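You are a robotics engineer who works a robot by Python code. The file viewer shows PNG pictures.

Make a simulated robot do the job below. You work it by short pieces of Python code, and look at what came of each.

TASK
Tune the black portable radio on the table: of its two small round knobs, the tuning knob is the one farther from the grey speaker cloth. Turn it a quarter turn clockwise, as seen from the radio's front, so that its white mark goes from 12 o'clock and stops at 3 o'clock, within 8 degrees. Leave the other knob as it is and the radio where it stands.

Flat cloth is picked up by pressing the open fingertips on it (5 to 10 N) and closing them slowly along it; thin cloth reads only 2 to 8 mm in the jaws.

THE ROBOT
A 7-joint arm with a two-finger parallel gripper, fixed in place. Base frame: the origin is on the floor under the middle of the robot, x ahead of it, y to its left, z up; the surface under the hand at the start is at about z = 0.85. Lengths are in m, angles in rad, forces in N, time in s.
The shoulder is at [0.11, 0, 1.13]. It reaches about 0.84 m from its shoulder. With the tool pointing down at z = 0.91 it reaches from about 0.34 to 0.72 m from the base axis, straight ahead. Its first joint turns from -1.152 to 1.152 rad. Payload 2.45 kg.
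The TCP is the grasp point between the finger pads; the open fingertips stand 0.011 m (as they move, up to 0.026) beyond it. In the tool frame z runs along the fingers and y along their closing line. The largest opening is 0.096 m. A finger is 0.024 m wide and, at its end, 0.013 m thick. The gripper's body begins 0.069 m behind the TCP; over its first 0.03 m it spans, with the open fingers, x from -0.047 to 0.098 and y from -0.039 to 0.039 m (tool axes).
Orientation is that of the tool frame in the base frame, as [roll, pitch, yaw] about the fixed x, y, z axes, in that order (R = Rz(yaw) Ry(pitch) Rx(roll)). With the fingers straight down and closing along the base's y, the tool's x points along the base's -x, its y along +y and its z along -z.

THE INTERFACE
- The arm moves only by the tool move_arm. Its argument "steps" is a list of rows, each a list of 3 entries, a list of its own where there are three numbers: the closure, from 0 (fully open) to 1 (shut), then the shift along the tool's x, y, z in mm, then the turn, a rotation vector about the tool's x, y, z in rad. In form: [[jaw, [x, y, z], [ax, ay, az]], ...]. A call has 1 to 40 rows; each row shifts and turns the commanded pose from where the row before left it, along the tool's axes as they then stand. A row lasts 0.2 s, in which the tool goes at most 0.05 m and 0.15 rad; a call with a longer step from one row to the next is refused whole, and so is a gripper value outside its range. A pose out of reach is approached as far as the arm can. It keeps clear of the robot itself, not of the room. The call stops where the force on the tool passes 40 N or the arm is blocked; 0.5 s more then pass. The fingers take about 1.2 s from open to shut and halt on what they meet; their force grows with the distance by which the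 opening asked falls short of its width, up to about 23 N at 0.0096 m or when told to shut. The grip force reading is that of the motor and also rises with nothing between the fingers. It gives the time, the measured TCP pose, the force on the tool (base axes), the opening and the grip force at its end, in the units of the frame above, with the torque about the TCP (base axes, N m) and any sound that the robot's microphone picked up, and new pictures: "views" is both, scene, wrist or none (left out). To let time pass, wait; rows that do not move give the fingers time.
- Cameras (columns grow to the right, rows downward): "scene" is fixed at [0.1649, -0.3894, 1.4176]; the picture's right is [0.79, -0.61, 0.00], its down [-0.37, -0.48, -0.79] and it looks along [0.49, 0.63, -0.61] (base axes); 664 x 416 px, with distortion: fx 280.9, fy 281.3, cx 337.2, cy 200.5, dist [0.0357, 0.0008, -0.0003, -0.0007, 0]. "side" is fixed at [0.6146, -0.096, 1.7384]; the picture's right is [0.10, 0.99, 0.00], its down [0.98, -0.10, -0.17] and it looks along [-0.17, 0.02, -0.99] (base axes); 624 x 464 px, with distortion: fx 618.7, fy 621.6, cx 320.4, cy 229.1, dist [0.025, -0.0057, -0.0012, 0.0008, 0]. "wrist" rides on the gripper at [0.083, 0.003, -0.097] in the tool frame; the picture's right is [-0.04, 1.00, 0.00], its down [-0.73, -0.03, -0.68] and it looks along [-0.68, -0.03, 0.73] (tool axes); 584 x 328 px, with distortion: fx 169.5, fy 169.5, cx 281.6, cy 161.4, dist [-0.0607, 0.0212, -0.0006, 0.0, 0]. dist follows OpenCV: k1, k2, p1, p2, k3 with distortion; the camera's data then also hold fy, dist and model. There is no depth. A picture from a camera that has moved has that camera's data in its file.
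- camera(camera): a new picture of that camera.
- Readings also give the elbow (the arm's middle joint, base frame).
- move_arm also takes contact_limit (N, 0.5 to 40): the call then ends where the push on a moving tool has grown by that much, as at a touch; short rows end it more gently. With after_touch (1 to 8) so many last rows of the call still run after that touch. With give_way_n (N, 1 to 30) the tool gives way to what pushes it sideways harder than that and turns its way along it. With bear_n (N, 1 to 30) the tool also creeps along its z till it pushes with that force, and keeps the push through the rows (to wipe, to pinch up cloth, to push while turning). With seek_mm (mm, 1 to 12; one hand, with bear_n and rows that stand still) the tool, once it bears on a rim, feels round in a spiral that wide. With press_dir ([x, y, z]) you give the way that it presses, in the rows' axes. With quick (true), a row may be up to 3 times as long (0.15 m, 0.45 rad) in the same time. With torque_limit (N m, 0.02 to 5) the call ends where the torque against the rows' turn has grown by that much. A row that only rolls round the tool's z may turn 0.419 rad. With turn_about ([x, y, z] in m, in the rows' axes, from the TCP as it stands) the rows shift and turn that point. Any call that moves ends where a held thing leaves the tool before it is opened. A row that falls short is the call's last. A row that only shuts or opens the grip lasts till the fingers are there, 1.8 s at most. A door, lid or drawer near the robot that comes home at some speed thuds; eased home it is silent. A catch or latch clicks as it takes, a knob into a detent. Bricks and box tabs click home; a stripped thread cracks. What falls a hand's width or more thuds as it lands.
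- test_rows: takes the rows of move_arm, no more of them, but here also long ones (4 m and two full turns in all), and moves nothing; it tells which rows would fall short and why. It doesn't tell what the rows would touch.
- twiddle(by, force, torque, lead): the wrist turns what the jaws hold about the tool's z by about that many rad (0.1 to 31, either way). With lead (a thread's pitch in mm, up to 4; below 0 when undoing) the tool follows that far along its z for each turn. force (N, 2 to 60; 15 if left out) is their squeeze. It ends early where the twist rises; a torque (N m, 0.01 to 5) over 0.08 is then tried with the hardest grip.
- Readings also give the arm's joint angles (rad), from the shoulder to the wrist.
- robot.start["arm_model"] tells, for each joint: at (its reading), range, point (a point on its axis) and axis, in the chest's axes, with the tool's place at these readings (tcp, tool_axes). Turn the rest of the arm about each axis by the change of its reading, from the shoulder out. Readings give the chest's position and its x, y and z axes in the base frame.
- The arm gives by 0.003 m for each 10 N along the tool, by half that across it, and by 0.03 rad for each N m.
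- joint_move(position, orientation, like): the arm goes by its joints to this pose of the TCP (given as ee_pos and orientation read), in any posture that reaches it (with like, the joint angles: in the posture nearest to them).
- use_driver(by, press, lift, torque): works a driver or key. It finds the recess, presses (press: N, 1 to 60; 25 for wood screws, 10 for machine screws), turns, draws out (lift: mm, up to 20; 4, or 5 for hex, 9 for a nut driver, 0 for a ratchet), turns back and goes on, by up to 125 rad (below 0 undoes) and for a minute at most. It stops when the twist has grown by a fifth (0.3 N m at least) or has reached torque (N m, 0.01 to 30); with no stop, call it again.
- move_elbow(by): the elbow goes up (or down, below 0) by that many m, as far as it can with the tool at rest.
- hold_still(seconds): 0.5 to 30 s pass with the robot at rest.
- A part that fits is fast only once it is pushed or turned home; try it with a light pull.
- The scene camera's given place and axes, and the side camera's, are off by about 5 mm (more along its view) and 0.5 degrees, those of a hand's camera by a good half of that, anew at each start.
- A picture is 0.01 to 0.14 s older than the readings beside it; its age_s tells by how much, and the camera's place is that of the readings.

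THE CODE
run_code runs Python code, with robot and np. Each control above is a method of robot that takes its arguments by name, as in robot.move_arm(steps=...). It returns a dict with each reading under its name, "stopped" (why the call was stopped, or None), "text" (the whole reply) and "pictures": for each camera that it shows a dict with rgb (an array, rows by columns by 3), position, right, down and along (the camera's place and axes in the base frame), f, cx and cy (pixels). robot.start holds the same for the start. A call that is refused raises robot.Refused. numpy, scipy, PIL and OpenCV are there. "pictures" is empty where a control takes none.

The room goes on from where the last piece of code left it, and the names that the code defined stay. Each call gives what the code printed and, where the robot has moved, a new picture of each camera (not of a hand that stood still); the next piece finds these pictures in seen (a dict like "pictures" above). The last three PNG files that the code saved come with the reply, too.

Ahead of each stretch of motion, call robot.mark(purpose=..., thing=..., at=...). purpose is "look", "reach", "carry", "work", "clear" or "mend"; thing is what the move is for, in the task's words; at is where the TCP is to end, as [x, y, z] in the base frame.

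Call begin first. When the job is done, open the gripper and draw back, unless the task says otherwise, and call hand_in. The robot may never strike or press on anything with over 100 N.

Request:
begin()

```text
The code runs in /workdir/runs/start0.
clock: 0.0
ee_pos: [0.3326, -0.2373, 1.0929]
orientation: [3.141, 0.001, -3.14]
ft_force: [-0.4, 0.0, -0.2]
moment: [0.03, 0.01, 0.01]
width: 0.0961
gripper_force: 0.1
joint angles: [0.78, 0.101, -0.04, 2.044, 0.005, 0.998, -0.824]
elbow: [0.1503, -0.0425, 1.4465]
chest position: [0.1098, 0.0007, 1.1306]
chest axes: [[1.0, 0.0004, 0.0], [-0.0004, 1.0, 0.0], [0.0, 0.0, 1.0]]
at 0 s; pictures: scene, wrist, side
```

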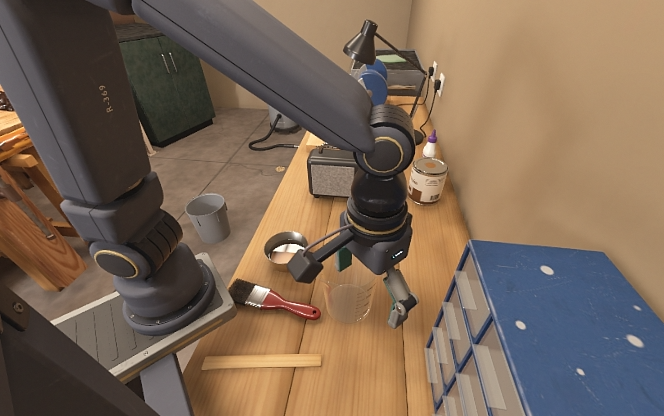

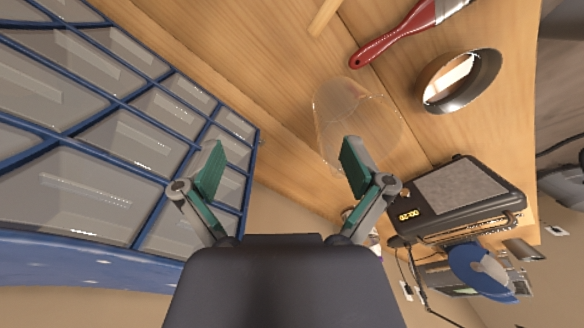

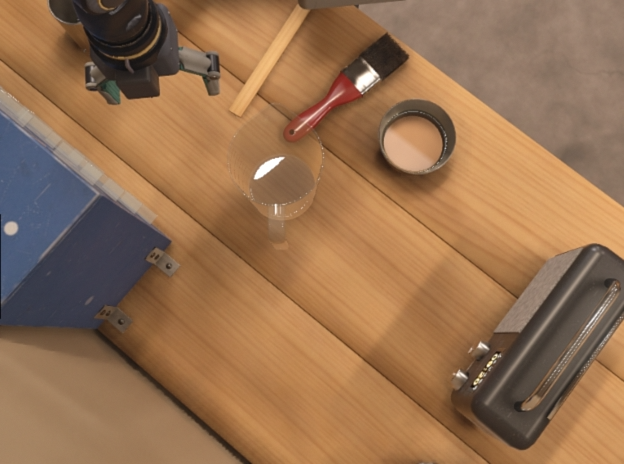

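```python
from PIL import Image
import cv2
P = robot.start['pictures']
for k,v in P.items():
    print(k, {a:(b if a!='rgb' else b.shape) for a,b in v.items()})
print({k:v for k,v in robot.start.items() if k not in('pictures',)})
def crop(p, box, s, name):
    im = Image.fromarray(p['rgb'].astype(np.uint8)).crop(box)
    im = im.resize((im.width*s, im.height*s), Image.BICUBIC); im.save(name)
crop(P['side'], (430,230,624,464), 5, 'a.png')
crop(P['scene'], (280,110,460,260), 6, 'b.png')
crop(P['wrist'], (340,130,560,290), 5, 'c.png')
```

```text
scene {'position': array([ 0.1649, -0.3894,  1.4176]), 'right': array([ 0.79  , -0.6131,  0.    ]), 'down': array([-0.3748, -0.4828, -0.7915]), 'along': array([ 0.4853,  0.6252, -0.6112]), 'f': 280.9, 'cx': 337.2, 'cy': 200.5, 'fy': 281.3, 'dist': array([ 0.0357,  0.0008, -0.0003, -0.0007,  0.    ]), 'model': 'radial', 'age_s': 0.03, 'rgb': (416, 664, 3)}
wrist {'position': array([ 0.2492, -0.234 ,  1.1905]), 'right': array([0.0394, 0.9992, 0.0014]), 'down': array([ 0.7337, -0.0299,  0.6788]), 'along': array([ 0.6784, -0.0257, -0.7342]), 'f': 169.5, 'cx': 281.6, 'cy': 161.4, 'fy': 169.5, 'dist': array([-0.0607,  0.0212, -0.0006,  0.    ,  0.    ]), 'model': 'radial', 'age_s': 0.047, 'rgb': (328, 584, 3)}
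side {'position': array([ 0.6146, -0.096 ,  1.7384]), 'right': array([0.1016, 0.9948, 0.    ]), 'down': array([ 0.9802, -0.1001, -0.171 ]), 'along': array([-0.1701,  0.0174, -0.9853]), 'f': 618.7, 'cx': 320.4, 'cy': 229.1, 'fy': 621.6, 'dist': array([ 0.025 , -0.0057, -0.0012,  0.0008,  0.    ]), 'model': 'radial', 'age_s': 0.019, 'rgb': (464, 624, 3)}
{'stopped': None, 'text': 'clock: 0.0\nee_pos: [0.3326, -0.2373, 1.0929]\norientation: [3.141, 0.001, -3.14]\nft_force: [-0.4, 0.0, -0.2]\nmoment: [0.03, 0.01, 0.01]\nwidth: 0.0961\ngripper_force: 0.1\njoint angles: [0.78, 0.101, -0.04, 2.044, 0.005, 0.998, -0.824]\nelbow: [0.1503, -0.0425, 1.4465]\nchest position: [0.1098, 0.0007, 1.1306]\nchest axes: [[1.0, 0.0004, 0.0], [-0.0004, 1.0, 0.0], [0.0, 0.0, 1.0]]', 'clock': 0.0, 'ee_pos': [0.3326, -0.2373, 1.0929], 'orientation': [3.141, 0.001, -3.14], 'ft_force': [-0.4, 0.0, -0.2], 'moment': [0.03, 0.01, 0.01], 'width': 0.0961, 'gripper_force': 0.1, 'joint angles': [0.78, 0.101, -0.04, 2.044, 0.005, 0.998, -0.824], 'elbow': [0.1503, -0.0425, 1.4465], 'chest position': [0.1098, 0.0007, 1.1306], 'chest axes': [[1.0, 0.0004, 0.0], [-0.0004, 1.0, 0.0], [0.0, 0.0, 1.0]], 'arm_model': {'at': [0.78086, 0.10088, -0.03962, 2.04291, 0.00471, 0.9978, -0.82327], 'range': [[-1.11701, 1.11701], [-1.46608, 2.05949], [-2.56563, 2.56563], [0.03491, 2.56563], [-2.86234, 2.86234], [-2.00713, 2.00713], [-3.00197, 3.00197]], 'point': [[0.0, 0.0, -0.116], [0.0, 0.0, 0.0], [0.0069, -0.0069, 0.0962], [0.0419, -0.0431, 0.318], [0.1067, -0.1127, 0.2897], [0.2223, -0.2373, 0.18], [0.2223, -0.2374, 0.115]], 'axis': [[0.0, 0.0, -1.0], [0.7039, 0.7103, 0.0], [0.0715, -0.0709, 0.9949], [0.7313, 0.682, -0.004], [0.5715, -0.616, -0.5421], [0.7331, 0.6802, 0.0], [0.0, -0.0001, -1.0]], 'slides': [False, False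, False, False, False, False, False], 'tcp': [0.2223, -0.2374, -0.0366], 'tool_axes': [[-1.0, -0.0005, 0.0], [-0.0005, 1.0, -0.0001], [0.0, -0.0001, -1.0]]}}
at 0 s; pictures: a.png, b.png, c.png
```

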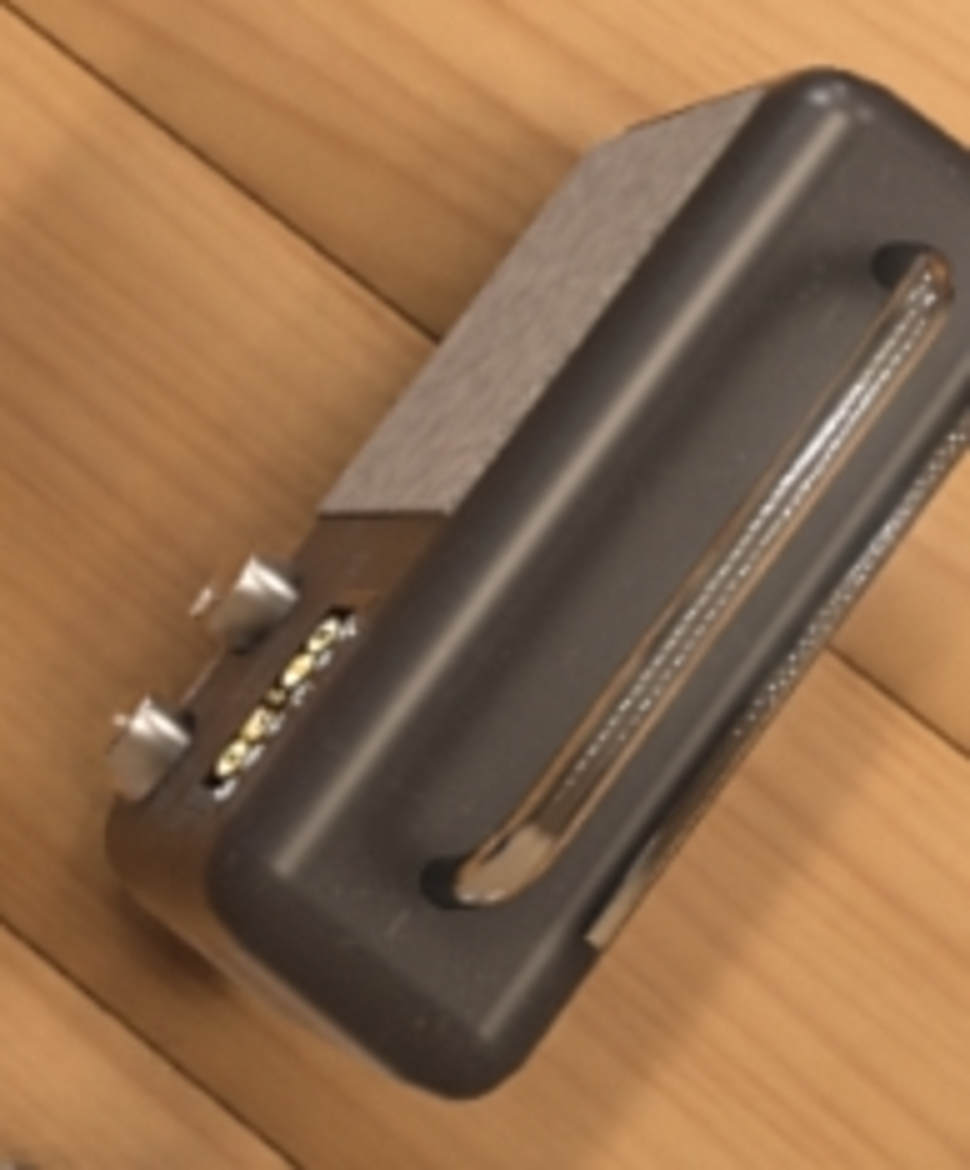

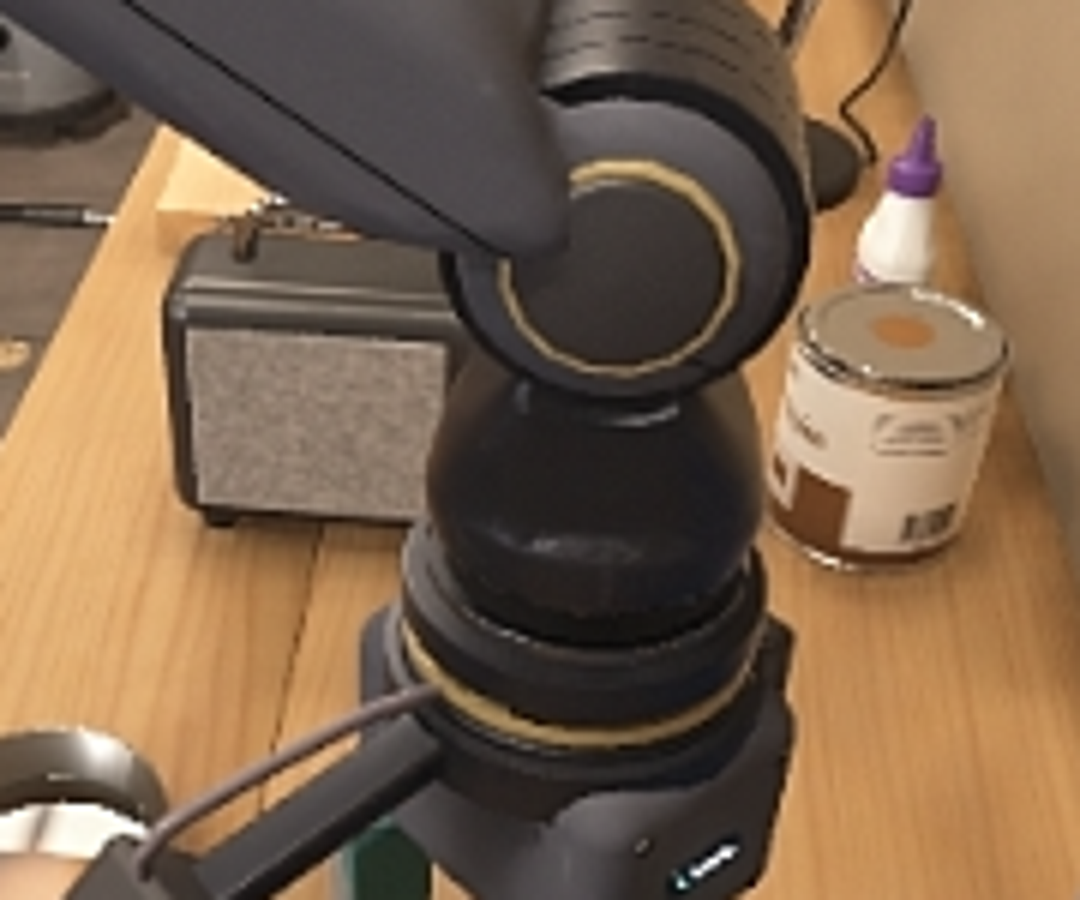

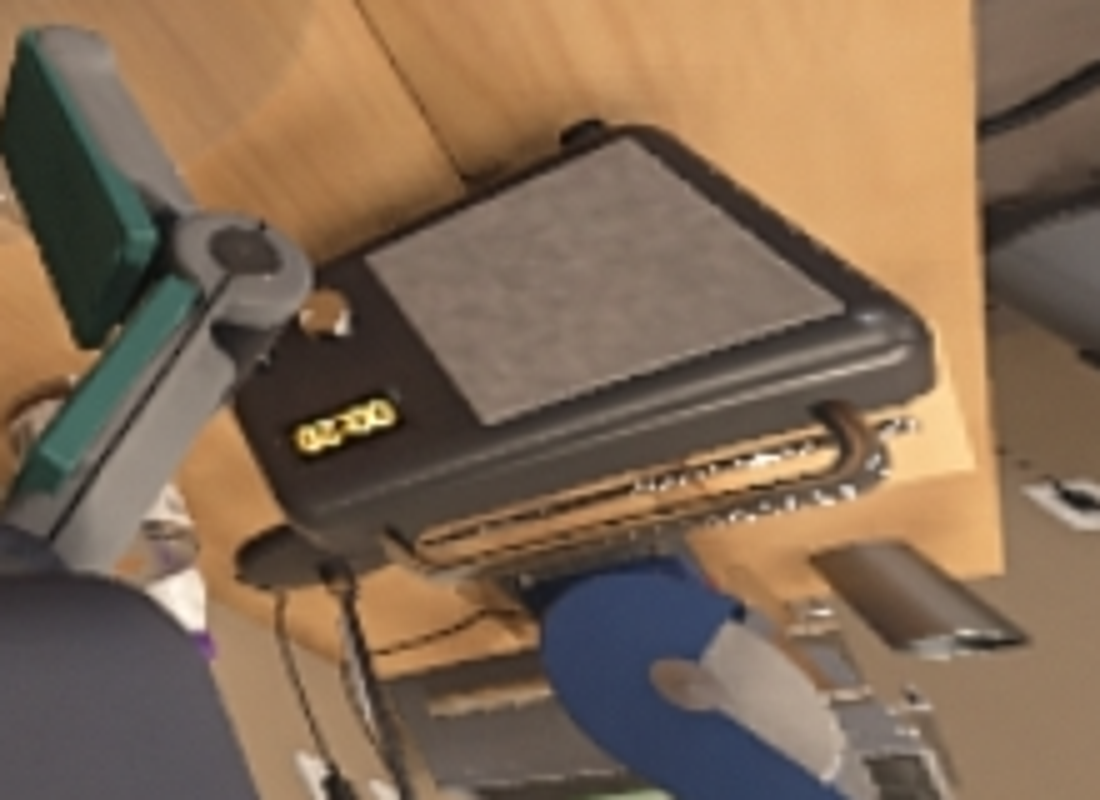

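```python
from scipy.spatial.transform import Rotation as Rot
np.set_printoptions(precision=4, suppress=True)
def K(p): return np.array([[p['f'],0,p['cx']],[0,p.get('fy',p['f']),p['cy']],[0,0,1]])
def Rc(p): return np.stack([p['right'],p['down'],p['along']],1)
def ray(p,uv):
    n = cv2.undistortPointsIter(np.array([[uv]],float),K(p),np.array(p['dist'],float),None,None,(3,100,1e-9))[0,0]
    d = Rc(p)@np.array([n[0],n[1],1]); return np.array(p['position']), d/np.linalg.norm(d)
def proj(p,X):
    X=np.atleast_2d(X); c=(X-np.array(p['position']))@Rc(p)
    return cv2.projectPoints(c,np.zeros(3),np.zeros(3),K(p),np.array(p['dist'],float))[0][:,0]
def tri(obs):
    A=np.zeros((3,3));b=np.zeros(3);rs=[]
    for p,uv in obs:
        o,d=ray(p,uv);M=np.eye(3)-np.outer(d,d);A+=M;b+=M@o;rs.append((o,M))
    X=np.linalg.solve(A,b); return X,[round(float(np.linalg.norm(M@(X-o))),4) for o,M in rs]
def onz(p,uv,z):
    o,d=ray(p,uv);return o+d*(z-o[2])/d[2]
S=lambda u,v:(P['side'],(430+u/5-.5,230+v/5-.5))
W=lambda u,v:(P['wrist'],(340+u/5-.5,130+v/5-.5))
C=lambda u,v:(P['scene'],(280+u/6-.5,110+v/6-.5))
print('BR',tri([S(322,515),W(365,258)]))
print('BL',tri([S(585,155),W(630,138),C(198,503)]))
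print('TL',tri([S(770,88),W(845,308),C(187,328)]))
print('TR',tri([S(450,515),W(487,425),C(446,345)]))
print('k1',tri([S(225,605),W(320,313)]))
for z in (0.89,0.9,0.91): print(z,onz(*S(225,605),z),onz(*S(125,745),z))
for n,uv,z in [('jug base',(283,187),.85),('jug top',(277,155),.97),('handle',(279,245),.95),('cup',(417,137),.9),('cab corner',(170,243),.85),('cab back',(100,328),.85),('wall',(248,462),.85),('cabtop',(100,196),1.15)]:
    print(n,onz(P['side'],uv,z))
print('cabtop',tri([(P['side'],(100,196)),(P['scene'],(470,240))]))
crop(P['side'], (200,70,480,280), 4, 'a.png')
crop(P['scene'], (240,210,440,350), 5, 'b.png')
crop(P['wrist'], (280,30,520,200), 4, 'c.png')
```

```text
BR (array([0.634 , 0.1392, 0.8757]), [0.0026, 0.0026])
BL (array([0.5431, 0.2268, 0.8841]), [0.0009, 0.0051, 0.0058])
TL (array([0.544 , 0.2308, 0.9892]), [0.0045, 0.0061, 0.0055])
TR (array([0.6354, 0.1393, 0.989 ]), [0.0025, 0.0054, 0.0054])
k1 (array([0.6529, 0.1051, 0.9006]), [0.0005, 0.0005])
0.89 [0.6531 0.1081 0.89  ] [0.6865 0.0763 0.89  ]
0.9 [0.6527 0.1056 0.9   ] [0.6857 0.0743 0.9   ]
0.91 [0.6522 0.1032 0.91  ] [0.6848 0.0722 0.91  ]
jug base [ 0.3933 -0.1288  0.85  ]
jug top [ 0.3805 -0.1282  0.97  ]
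handle [ 0.4937 -0.1372  0.95  ]
cup [0.3533 0.0675 0.9   ]
cab corner [ 0.4594 -0.2994  0.85  ]
cab back [ 0.5703 -0.4049  0.85  ]
wall [ 0.7708 -0.2114  0.85  ]
cabtop [ 0.459  -0.2954  1.15  ]
cabtop (array([ 0.4594, -0.2923,  1.1543]), [0.0018, 0.0018])
at 0 s; pictures: a.png, b.png, c.png
```

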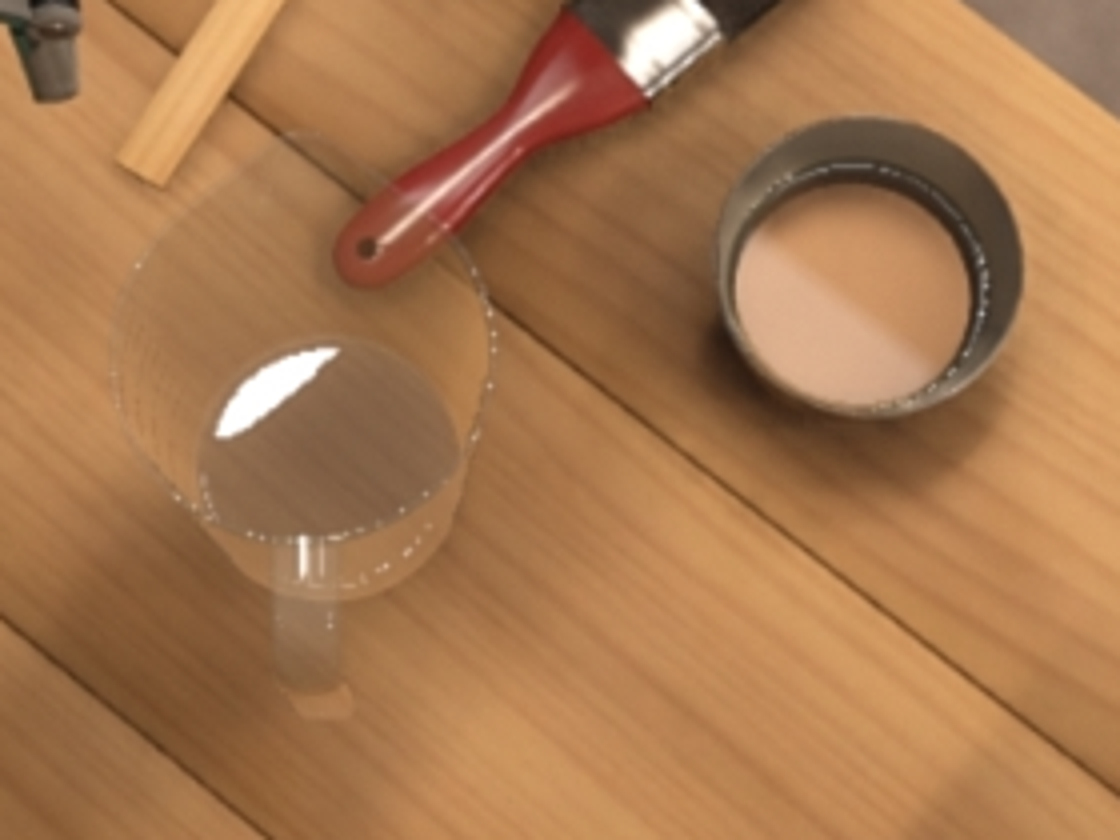

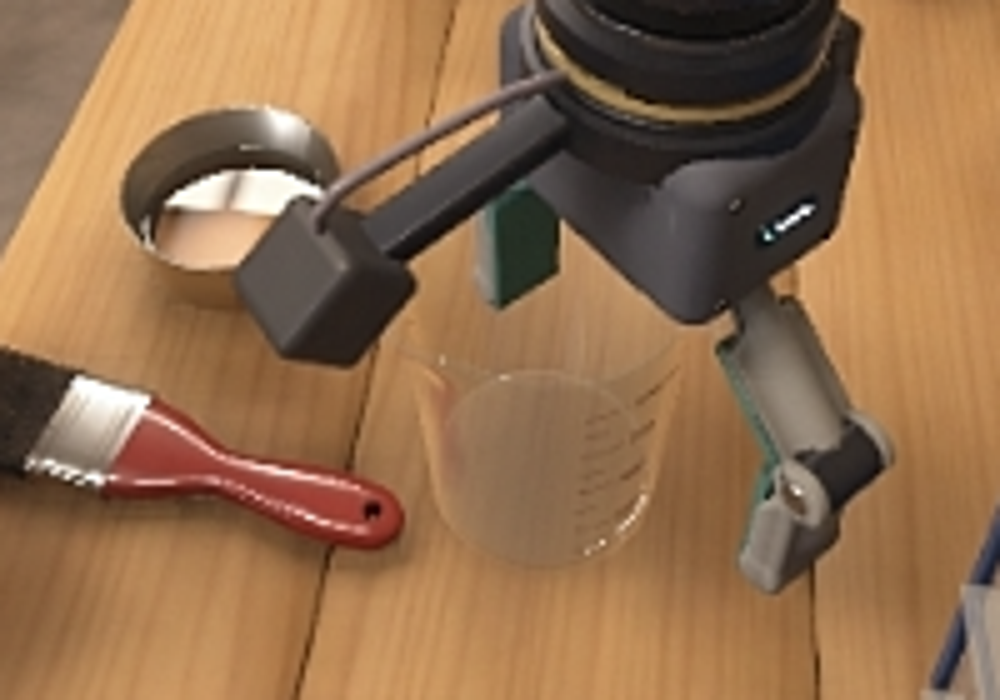

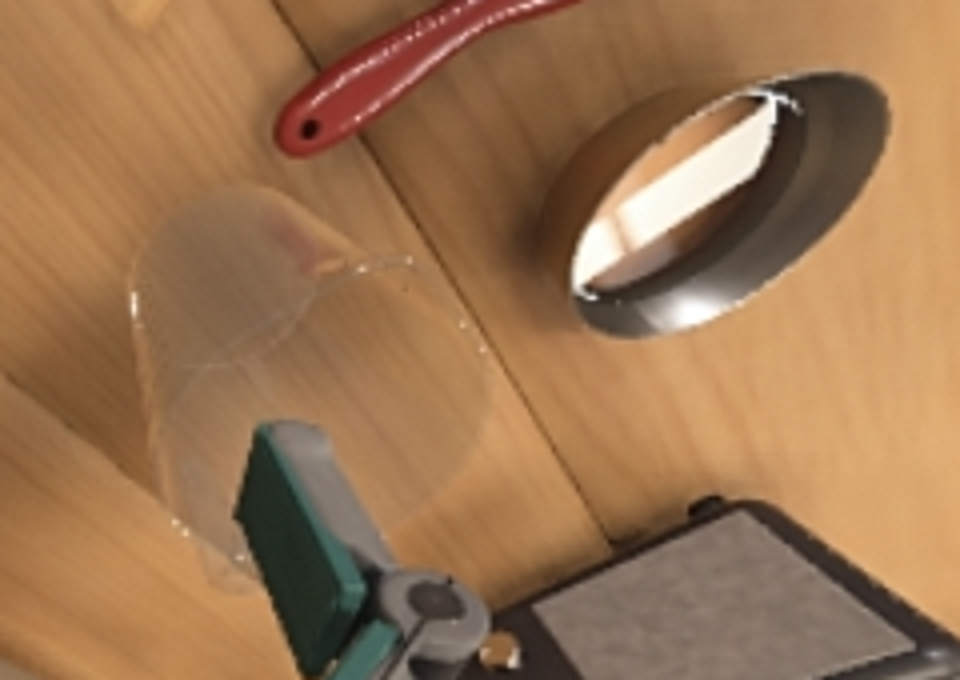

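```python
from scipy.spatial.transform import Slerp
print('spout',tri([(P['side'],(200+295/4,70+132/4)),(P['scene'],(240+400/5,210+348/5))]))
print('brush hole',tri([(P['side'],(200+367/4-.5,70+247/4-.5)),(P['scene'],(240+372/5-.5,210+512/5-.5)),(P['wrist'],(280+310/4-.5,30+129/4-.5))]))
up=np.array([0,0,1.])
def frame(n_in,th,az):
    rt=np.cross(n_in,up); h=np.cos(az)*up+np.sin(az)*rt
    z=np.cos(th)*n_in-np.sin(th)*h
    x=-np.sin(th)*n_in-np.cos(th)*h
    return np.stack([x,np.cross(z,x),z],1)
def pose(r): return np.array(r['ee_pos']),Rot.from_euler('xyz',r['orientation']).as_matrix()
def rows_from(p0,R0,poses,jaws):
    rows=[];p,R=p0,R0
    for (q,Q),j in zip(poses,jaws):
        rows.append([float(j),[float(a) for a in R.T@(q-p)*1000],[float(a) for a in Rot.from_matrix(R.T@Q).as_rotvec()]]);p,R=q,Q
    return rows
n_in=np.array([0.70,0.712,0]);n_in/=np.linalg.norm(n_in)
K2=np.array([0.686,0.074,0.90]); th=np.radians(38)
Rg=frame(n_in,th,-np.pi/4); print(Rg)
p0,R0=pose(robot.start)
print('turn',Rot.from_matrix(R0.T@Rg).as_rotvec())
pA=K2-Rg[:,2]*0.105
def bez(a,b,c,d,t): return (1-t)**3*a+3*(1-t)**2*t*b+3*(1-t)*t*t*c+t**3*d
N=16
sl=Slerp([0,1],Rot.from_matrix([R0,Rg]))
ts=[(i+1)/N for i in range(N)]; ts=[0.5*t+0.5*(3*t*t-2*t**3) for t in ts]
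path=[(bez(p0,p0+np.array([0.07,0.13,0.0]),pA+np.array([-0.07,-0.02,0.11]),pA,t),sl(t).as_matrix()) for t in ts]
for q,Q in path:
    cam=q+Q@np.array([0.083,0,-0.097]);w=q-Q[:,2]*.217
    print(q,cam,w)
rowsA=rows_from(p0,R0,path,[min(0.62,0.62*(i+1)/10) for i in range(N)])
print(max(np.linalg.norm(r[1]) for r in rowsA),max(np.linalg.norm(r[2]) for r in rowsA))
full=path+[(K2-Rg[:,2]*0.02,Rg)]+[(K2-frame(n_in,th,a)[:,2]*0.02,frame(n_in,th,a)) for a in np.radians(np.arange(-35,56,10))]
r=robot.test_rows(steps=rows_from(p0,R0,full,[0.6]*len(full)));print(r)
```

```text
spout (array([ 0.3271, -0.1268,  1.0067]), [0.0029, 0.0029])
brush hole (array([ 0.3204, -0.1093,  0.8811]), [0.0011, 0.0032, 0.0038])
[[-0.0343 -0.5042  0.8629]
 [-0.8297  0.4957  0.2567]
 [-0.5572 -0.7071 -0.4353]]
turn [ 0.3584 -1.1262 -1.0584]
[ 0.3406 -0.2229  1.0927] [ 0.2535 -0.2252  1.1861] [ 0.3313 -0.2204  1.3095]
[ 0.3513 -0.2045  1.0921] [ 0.2596 -0.2097  1.1808] [ 0.3303 -0.1991  1.308 ]
[ 0.3648 -0.1828  1.0906] [ 0.2681 -0.1918  1.1735] [ 0.3299 -0.1747  1.3046]
[ 0.3809 -0.1585  1.088 ] [ 0.2793 -0.1724  1.1641] [ 0.3302 -0.1485  1.2988]
[ 0.3994 -0.1326  1.0839] [ 0.2934 -0.1522  1.1523] [ 0.3317 -0.1217  1.2898]
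[ 0.4198 -0.1058  1.0781] [ 0.3103 -0.1322  1.1382] [ 0.3344 -0.0956  1.2774]
[ 0.4415 -0.0793  1.0703] [ 0.3296 -0.1131  1.1217] [ 0.3386 -0.0713  1.2612]
[ 0.464  -0.0539  1.0606] [ 0.3511 -0.0956  1.1031] [ 0.3443 -0.0499  1.2415]
[ 0.4865 -0.0305  1.0488] [ 0.374  -0.0804  1.0827] [ 0.3512 -0.0321  1.2185]
[ 0.5082 -0.0098  1.0352] [ 0.3975 -0.068   1.0609] [ 0.3593 -0.0185  1.1927]
[0.5286 0.0077 1.0201] [ 0.4209 -0.0584  1.0384] [ 0.3681 -0.009   1.1652]
[0.5471 0.0217 1.004 ] [ 0.4433 -0.0517  1.0159] [ 0.3773 -0.0037  1.1368]
[0.5632 0.0323 0.9877] [ 0.4639 -0.0478  0.994 ] [ 0.3864 -0.0018  1.1087]
[0.5767 0.0397 0.9719] [ 0.4821 -0.046   0.9738] [ 0.3948 -0.0027  1.0824]
[0.5874 0.0444 0.9576] [ 0.4972 -0.0459  0.956 ] [ 0.4022 -0.0054  1.0591]
[0.5954 0.047  0.9457] [ 0.5089 -0.0467  0.9417] [ 0.4082 -0.0087  1.0402]
35.29847713728607 0.1235565333408471
{'stopped': None, 'text': 'every row is in reach', 'every row is in reach': '', 'pictures': {}}
at 0 s; pictures: scene, wrist, side
```

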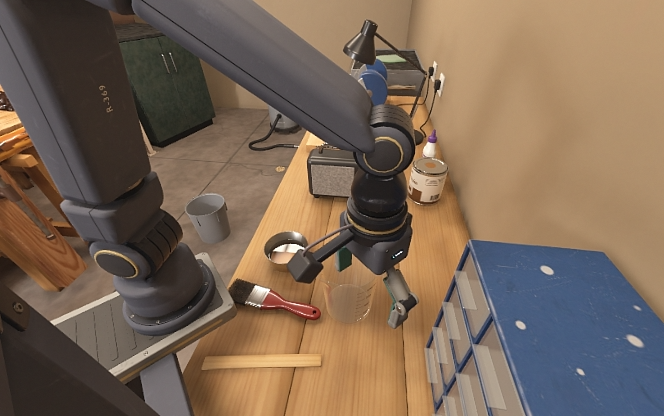

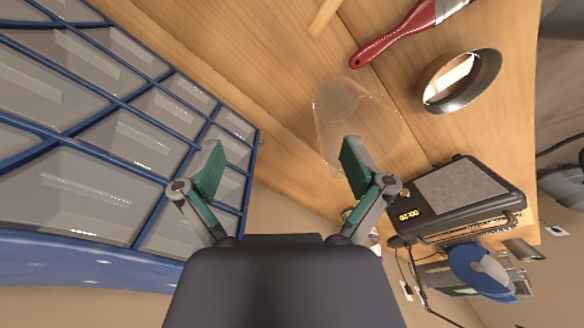

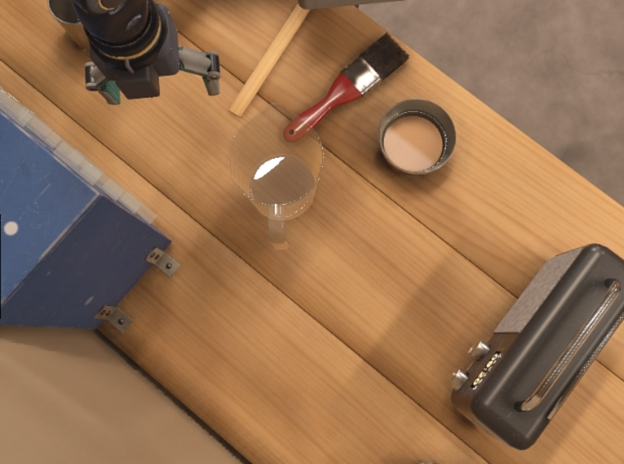

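```python
path=[(bez(p0,p0+np.array([0.07,0.16,0.02]),pA+np.array([-0.06,-0.005,0.15]),pA,t),sl(t).as_matrix()) for t in ts]
def djug(X):
    a=max(0,np.linalg.norm(X[:2]-[0.387,-0.128])-0.06); b=max(0,X[2]-1.005)
    a2=max(0,np.linalg.norm(X[:2]-[0.47,-0.135])-0.03)
    return min(np.hypot(a,b),np.hypot(a2,b))
cl=[(djug(q+Q@np.array([0.092,0,-0.107])),djug(q+Q[:,2]*0.025),djug(q-Q[:,2]*.217)) for q,Q in path]
print(np.min(cl,0))
rowsA=rows_from(p0,R0,path,[min(0.62,0.62*(i+1)/10) for i in range(N)])
print(max(np.linalg.norm(r[1]) for r in rowsA), robot.test_rows(steps=rowsA)['text'])
if np.min(cl,0)[0]>0.06:
    robot.mark(purpose='reach',thing='tuning knob',at=list(map(float,pA)))
    rA=robot.move_arm(steps=rowsA,views='both'); print(rA['text'])
    cmd=(pA,Rg)
```

```text
[0.0431 0.0684 0.0706]
35.55116803118488 every row is in reach
at 0 s; pictures: scene, wrist, side
```

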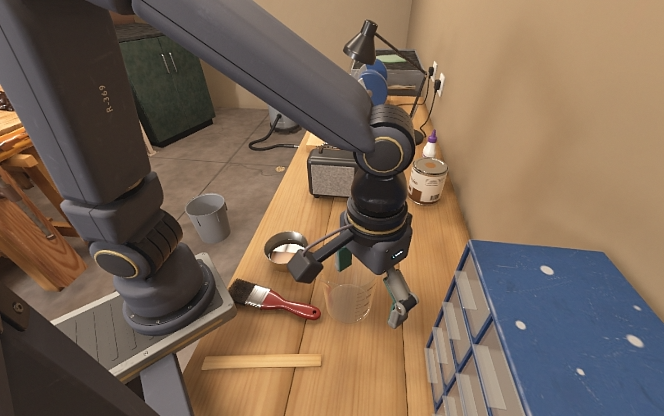

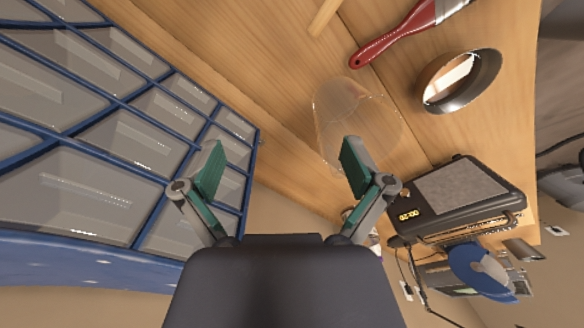

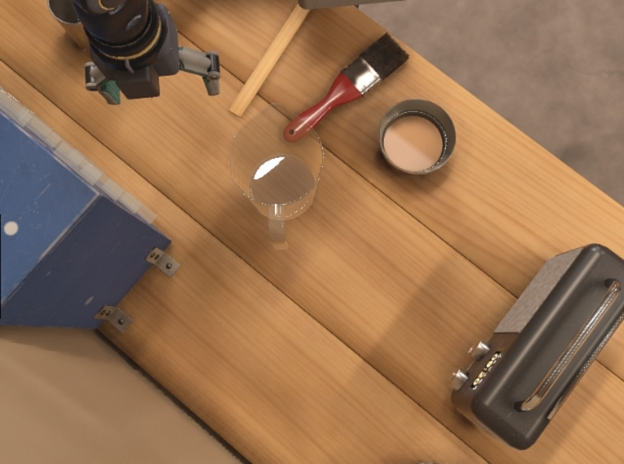

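```python
pA=K2-Rg[:,2]*0.075+np.array([0,0,0.008])
path=[(bez(p0,p0+np.array([0.08,0.16,0.025]),pA+np.array([-0.055,-0.005,0.16]),pA,t),sl(t).as_matrix()) for t in ts]
cl=np.array([(djug(q+Q@np.array([0.092,0,-0.107])),djug(q+Q[:,2]*0.025),djug(q-Q[:,2]*.217)) for q,Q in path])
print(cl)
rowsA=rows_from(p0,R0,path,[min(0.62,0.62*(i+1)/10) for i in range(N)])
print(max(np.linalg.norm(r[1]) for r in rowsA), robot.test_rows(steps=rowsA)['text'])
if np.min(cl,0)[0]>0.055:
    robot.mark(purpose='reach',thing='tuning knob',at=list(map(float,pA)))
    rA=robot.move_arm(steps=rowsA,views='both'); print(rA['text'])
    cmd=(pA,Rg)
```

```text
[[0.2227 0.0779 0.3105]
 [0.213  0.0704 0.3101]
 [0.2017 0.071  0.3097]
 [0.1891 0.0728 0.3078]
 [0.1756 0.0732 0.3028]
 [0.1613 0.0723 0.2938]
 [0.1459 0.0811 0.2812]
 [0.1279 0.0968 0.2653]
 [0.1067 0.1187 0.2458]
 [0.0846 0.1423 0.223 ]
 [0.0668 0.1652 0.1973]
 [0.0604 0.1862 0.1699]
 [0.0631 0.2037 0.1422]
 [0.0662 0.2167 0.1166]
 [0.0696 0.2257 0.0956]
 [0.0725 0.2315 0.0813]]
38.089341403017734 every row is in reach
clock: 3.7
ee_pos: [0.6215, 0.0547, 0.9399]
orientation: [-2.117, 0.592, -1.608]
ft_force: [-0.1, 0.5, -0.4]
moment: [-0.02, 0.01, 0.03]
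width: 0.0365
gripper_force: 0.0
joint angles: [0.18, 0.85, 0.195, 2.176, -0.291, -0.962, -1.019]
elbow: [0.3682, -0.0398, 1.3233]
joints allow a turn about the tool's z of: [6.109, -3.84]
chest position: [0.1098, 0.0007, 1.1306]
chest axes: [[1.0, 0.0, 0.0], [0.0, 1.0, 0.0], [0.0, 0.0, 1.0]]
at 4 s; pictures: scene, wrist, side
```

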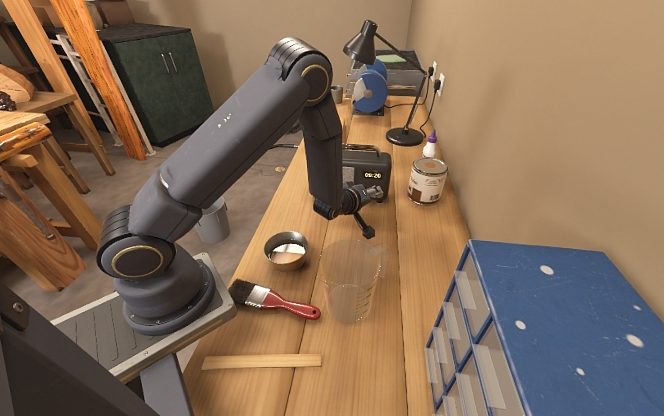

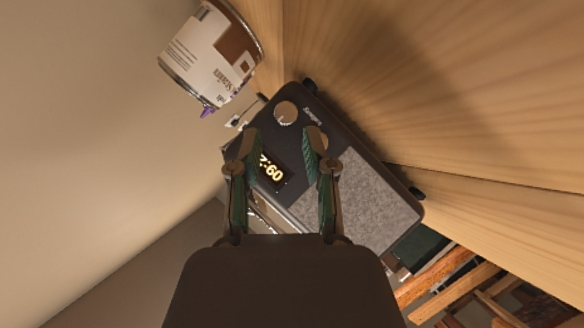

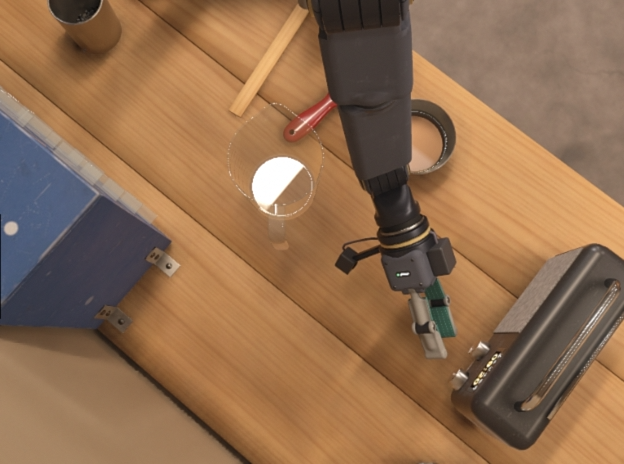

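```python
def grab(name,n=6):
    ps=[robot.camera(camera=name)['pictures'][name] for _ in range(n)]
    p=dict(ps[0]);p['rgb']=np.mean([q['rgb'].astype(float) for q in ps],0);return p
A={k:grab(k) for k in('wrist','side','scene')}
def cropg(p,box,s,name,g=1.0,pts=None):
    a=(255*(p['rgb']/255.)**g).astype(np.uint8)
    im=Image.fromarray(a).crop(box);im=np.array(im.resize((im.width*s,im.height*s),Image.BICUBIC))
    if pts is not None:
        for X,col in pts:
            for u,v in proj(p,X): cv2.circle(im,(int(round((u+.5-box[0])*s)),int(round((v+.5-box[1])*s))),2,col,-1)
    Image.fromarray(im).save(name)
cropg(A['wrist'],(230,70,350,190),9,'a.png',0.7)
cropg(A['side'],(400,280,520,410),9,'b.png',0.9)
cropg(A['wrist'],(200,60,440,270),5,'c.png',0.7)
print({k:v for k,v in A['wrist'].items() if k!='rgb'})
```

```text
{'position': array([ 0.5315, -0.0374,  0.933 ]), 'right': array([-0.5003,  0.5292, -0.6854]), 'down': array([-0.5492,  0.4179,  0.7237]), 'along': array([0.6693, 0.7384, 0.0815]), 'f': 169.5, 'cx': 281.6, 'cy': 161.4, 'fy': 169.5, 'dist': array([-0.0607,  0.0212, -0.0006,  0.    ,  0.    ]), 'model': 'radial', 'age_s': 0.02}
at 4 s; pictures: a.png, b.png, c.png
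```

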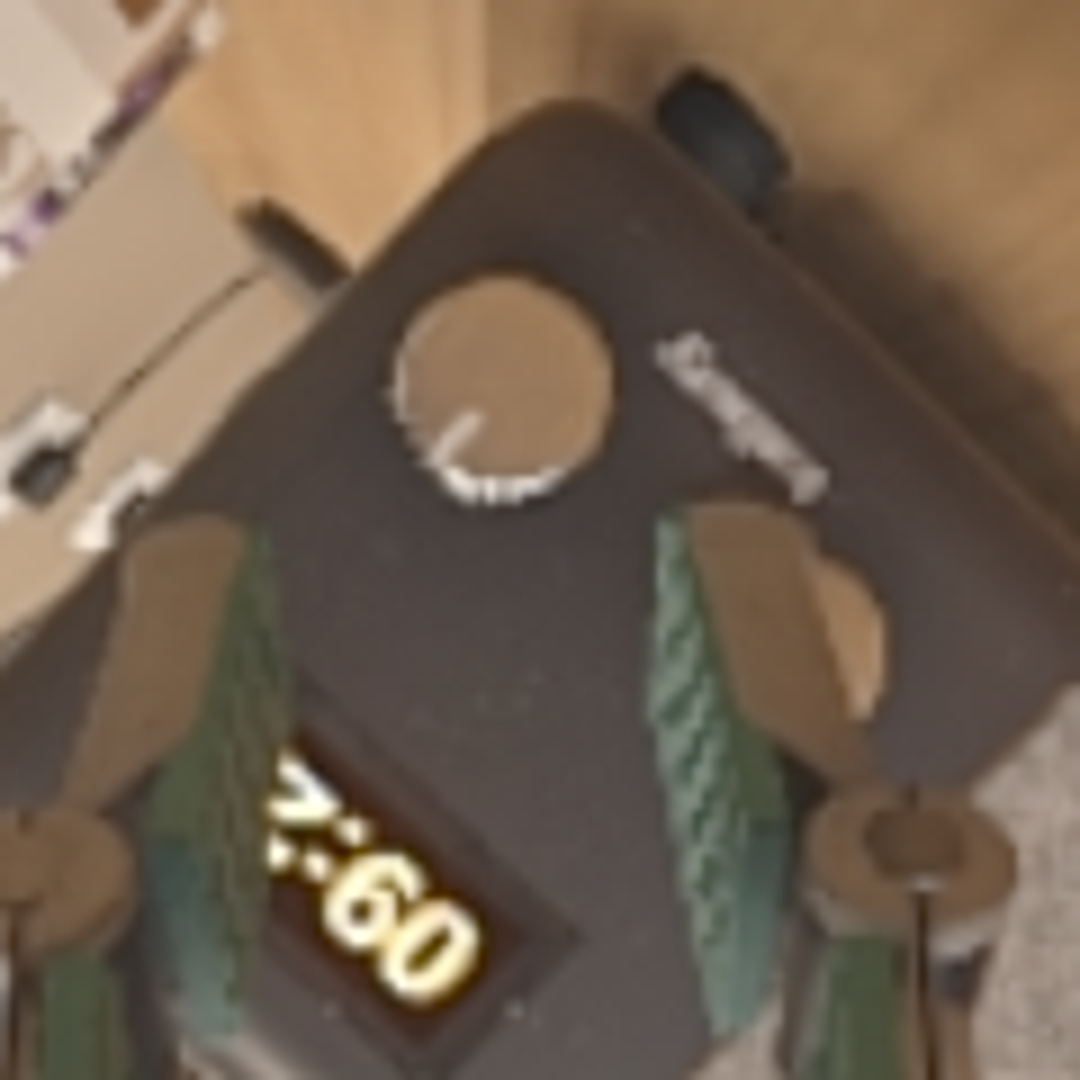

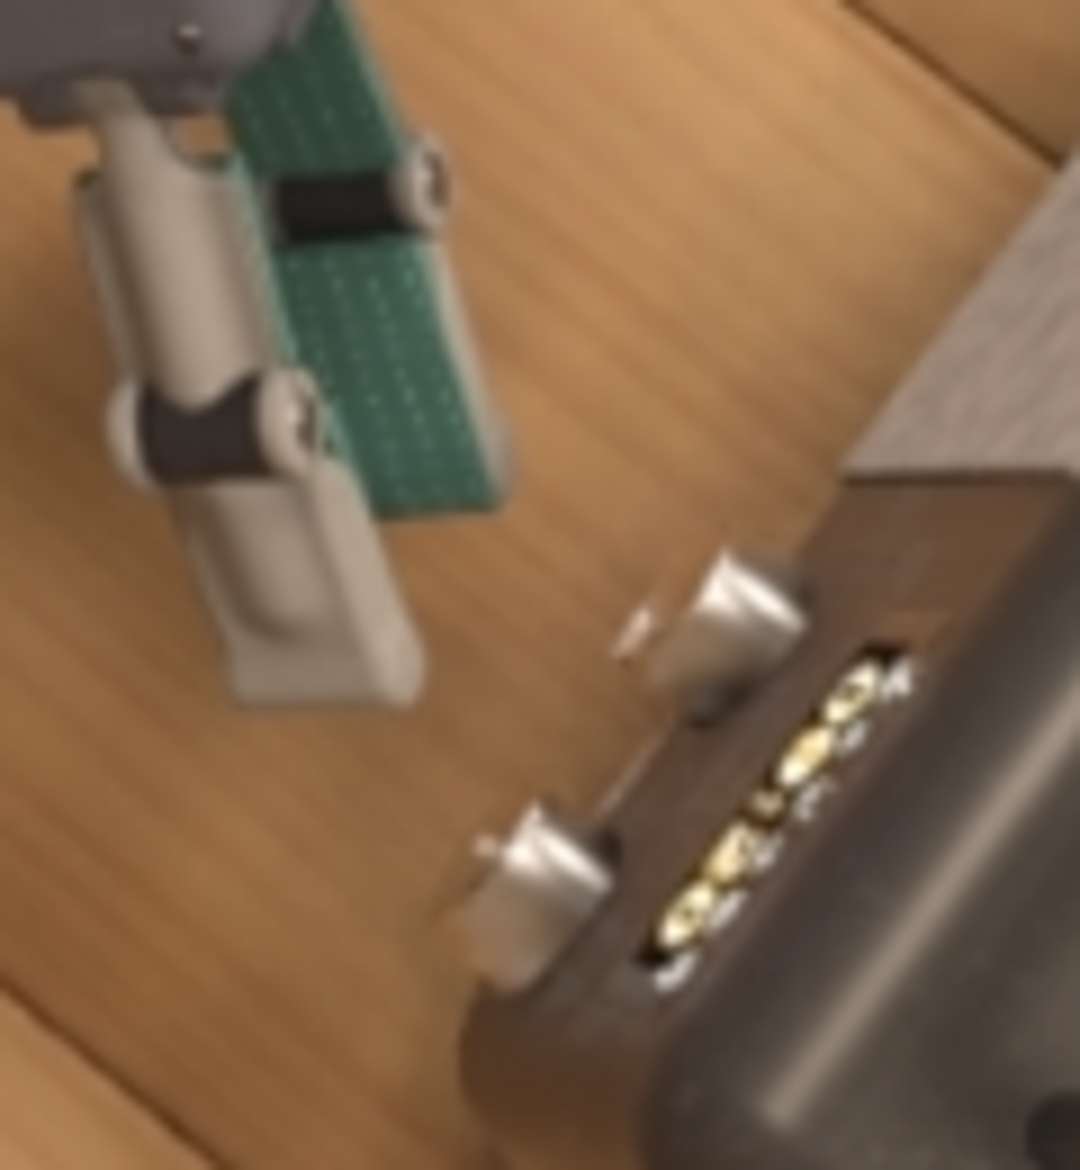

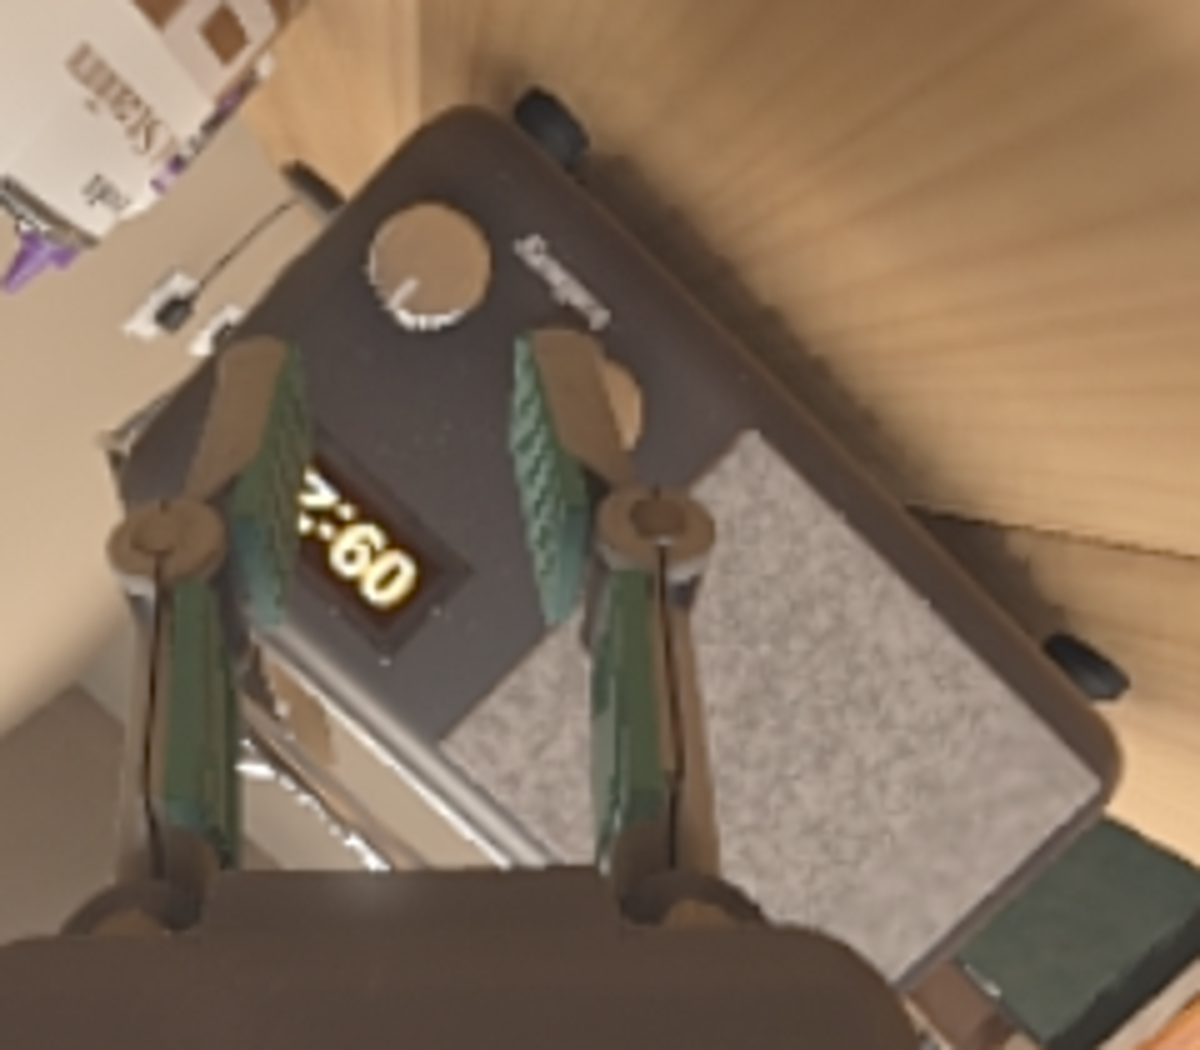

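```python
cropg(P['wrist'],(150,120,420,260),5,'a.png',0.8)
cropg(P['side'],(70,30,240,120),7,'b.png',0.8)
cropg(A['scene'],(330,135,410,245),10,'c.png',0.7)
```

```text
at 4 s; pictures: a.png, b.png, c.png
```

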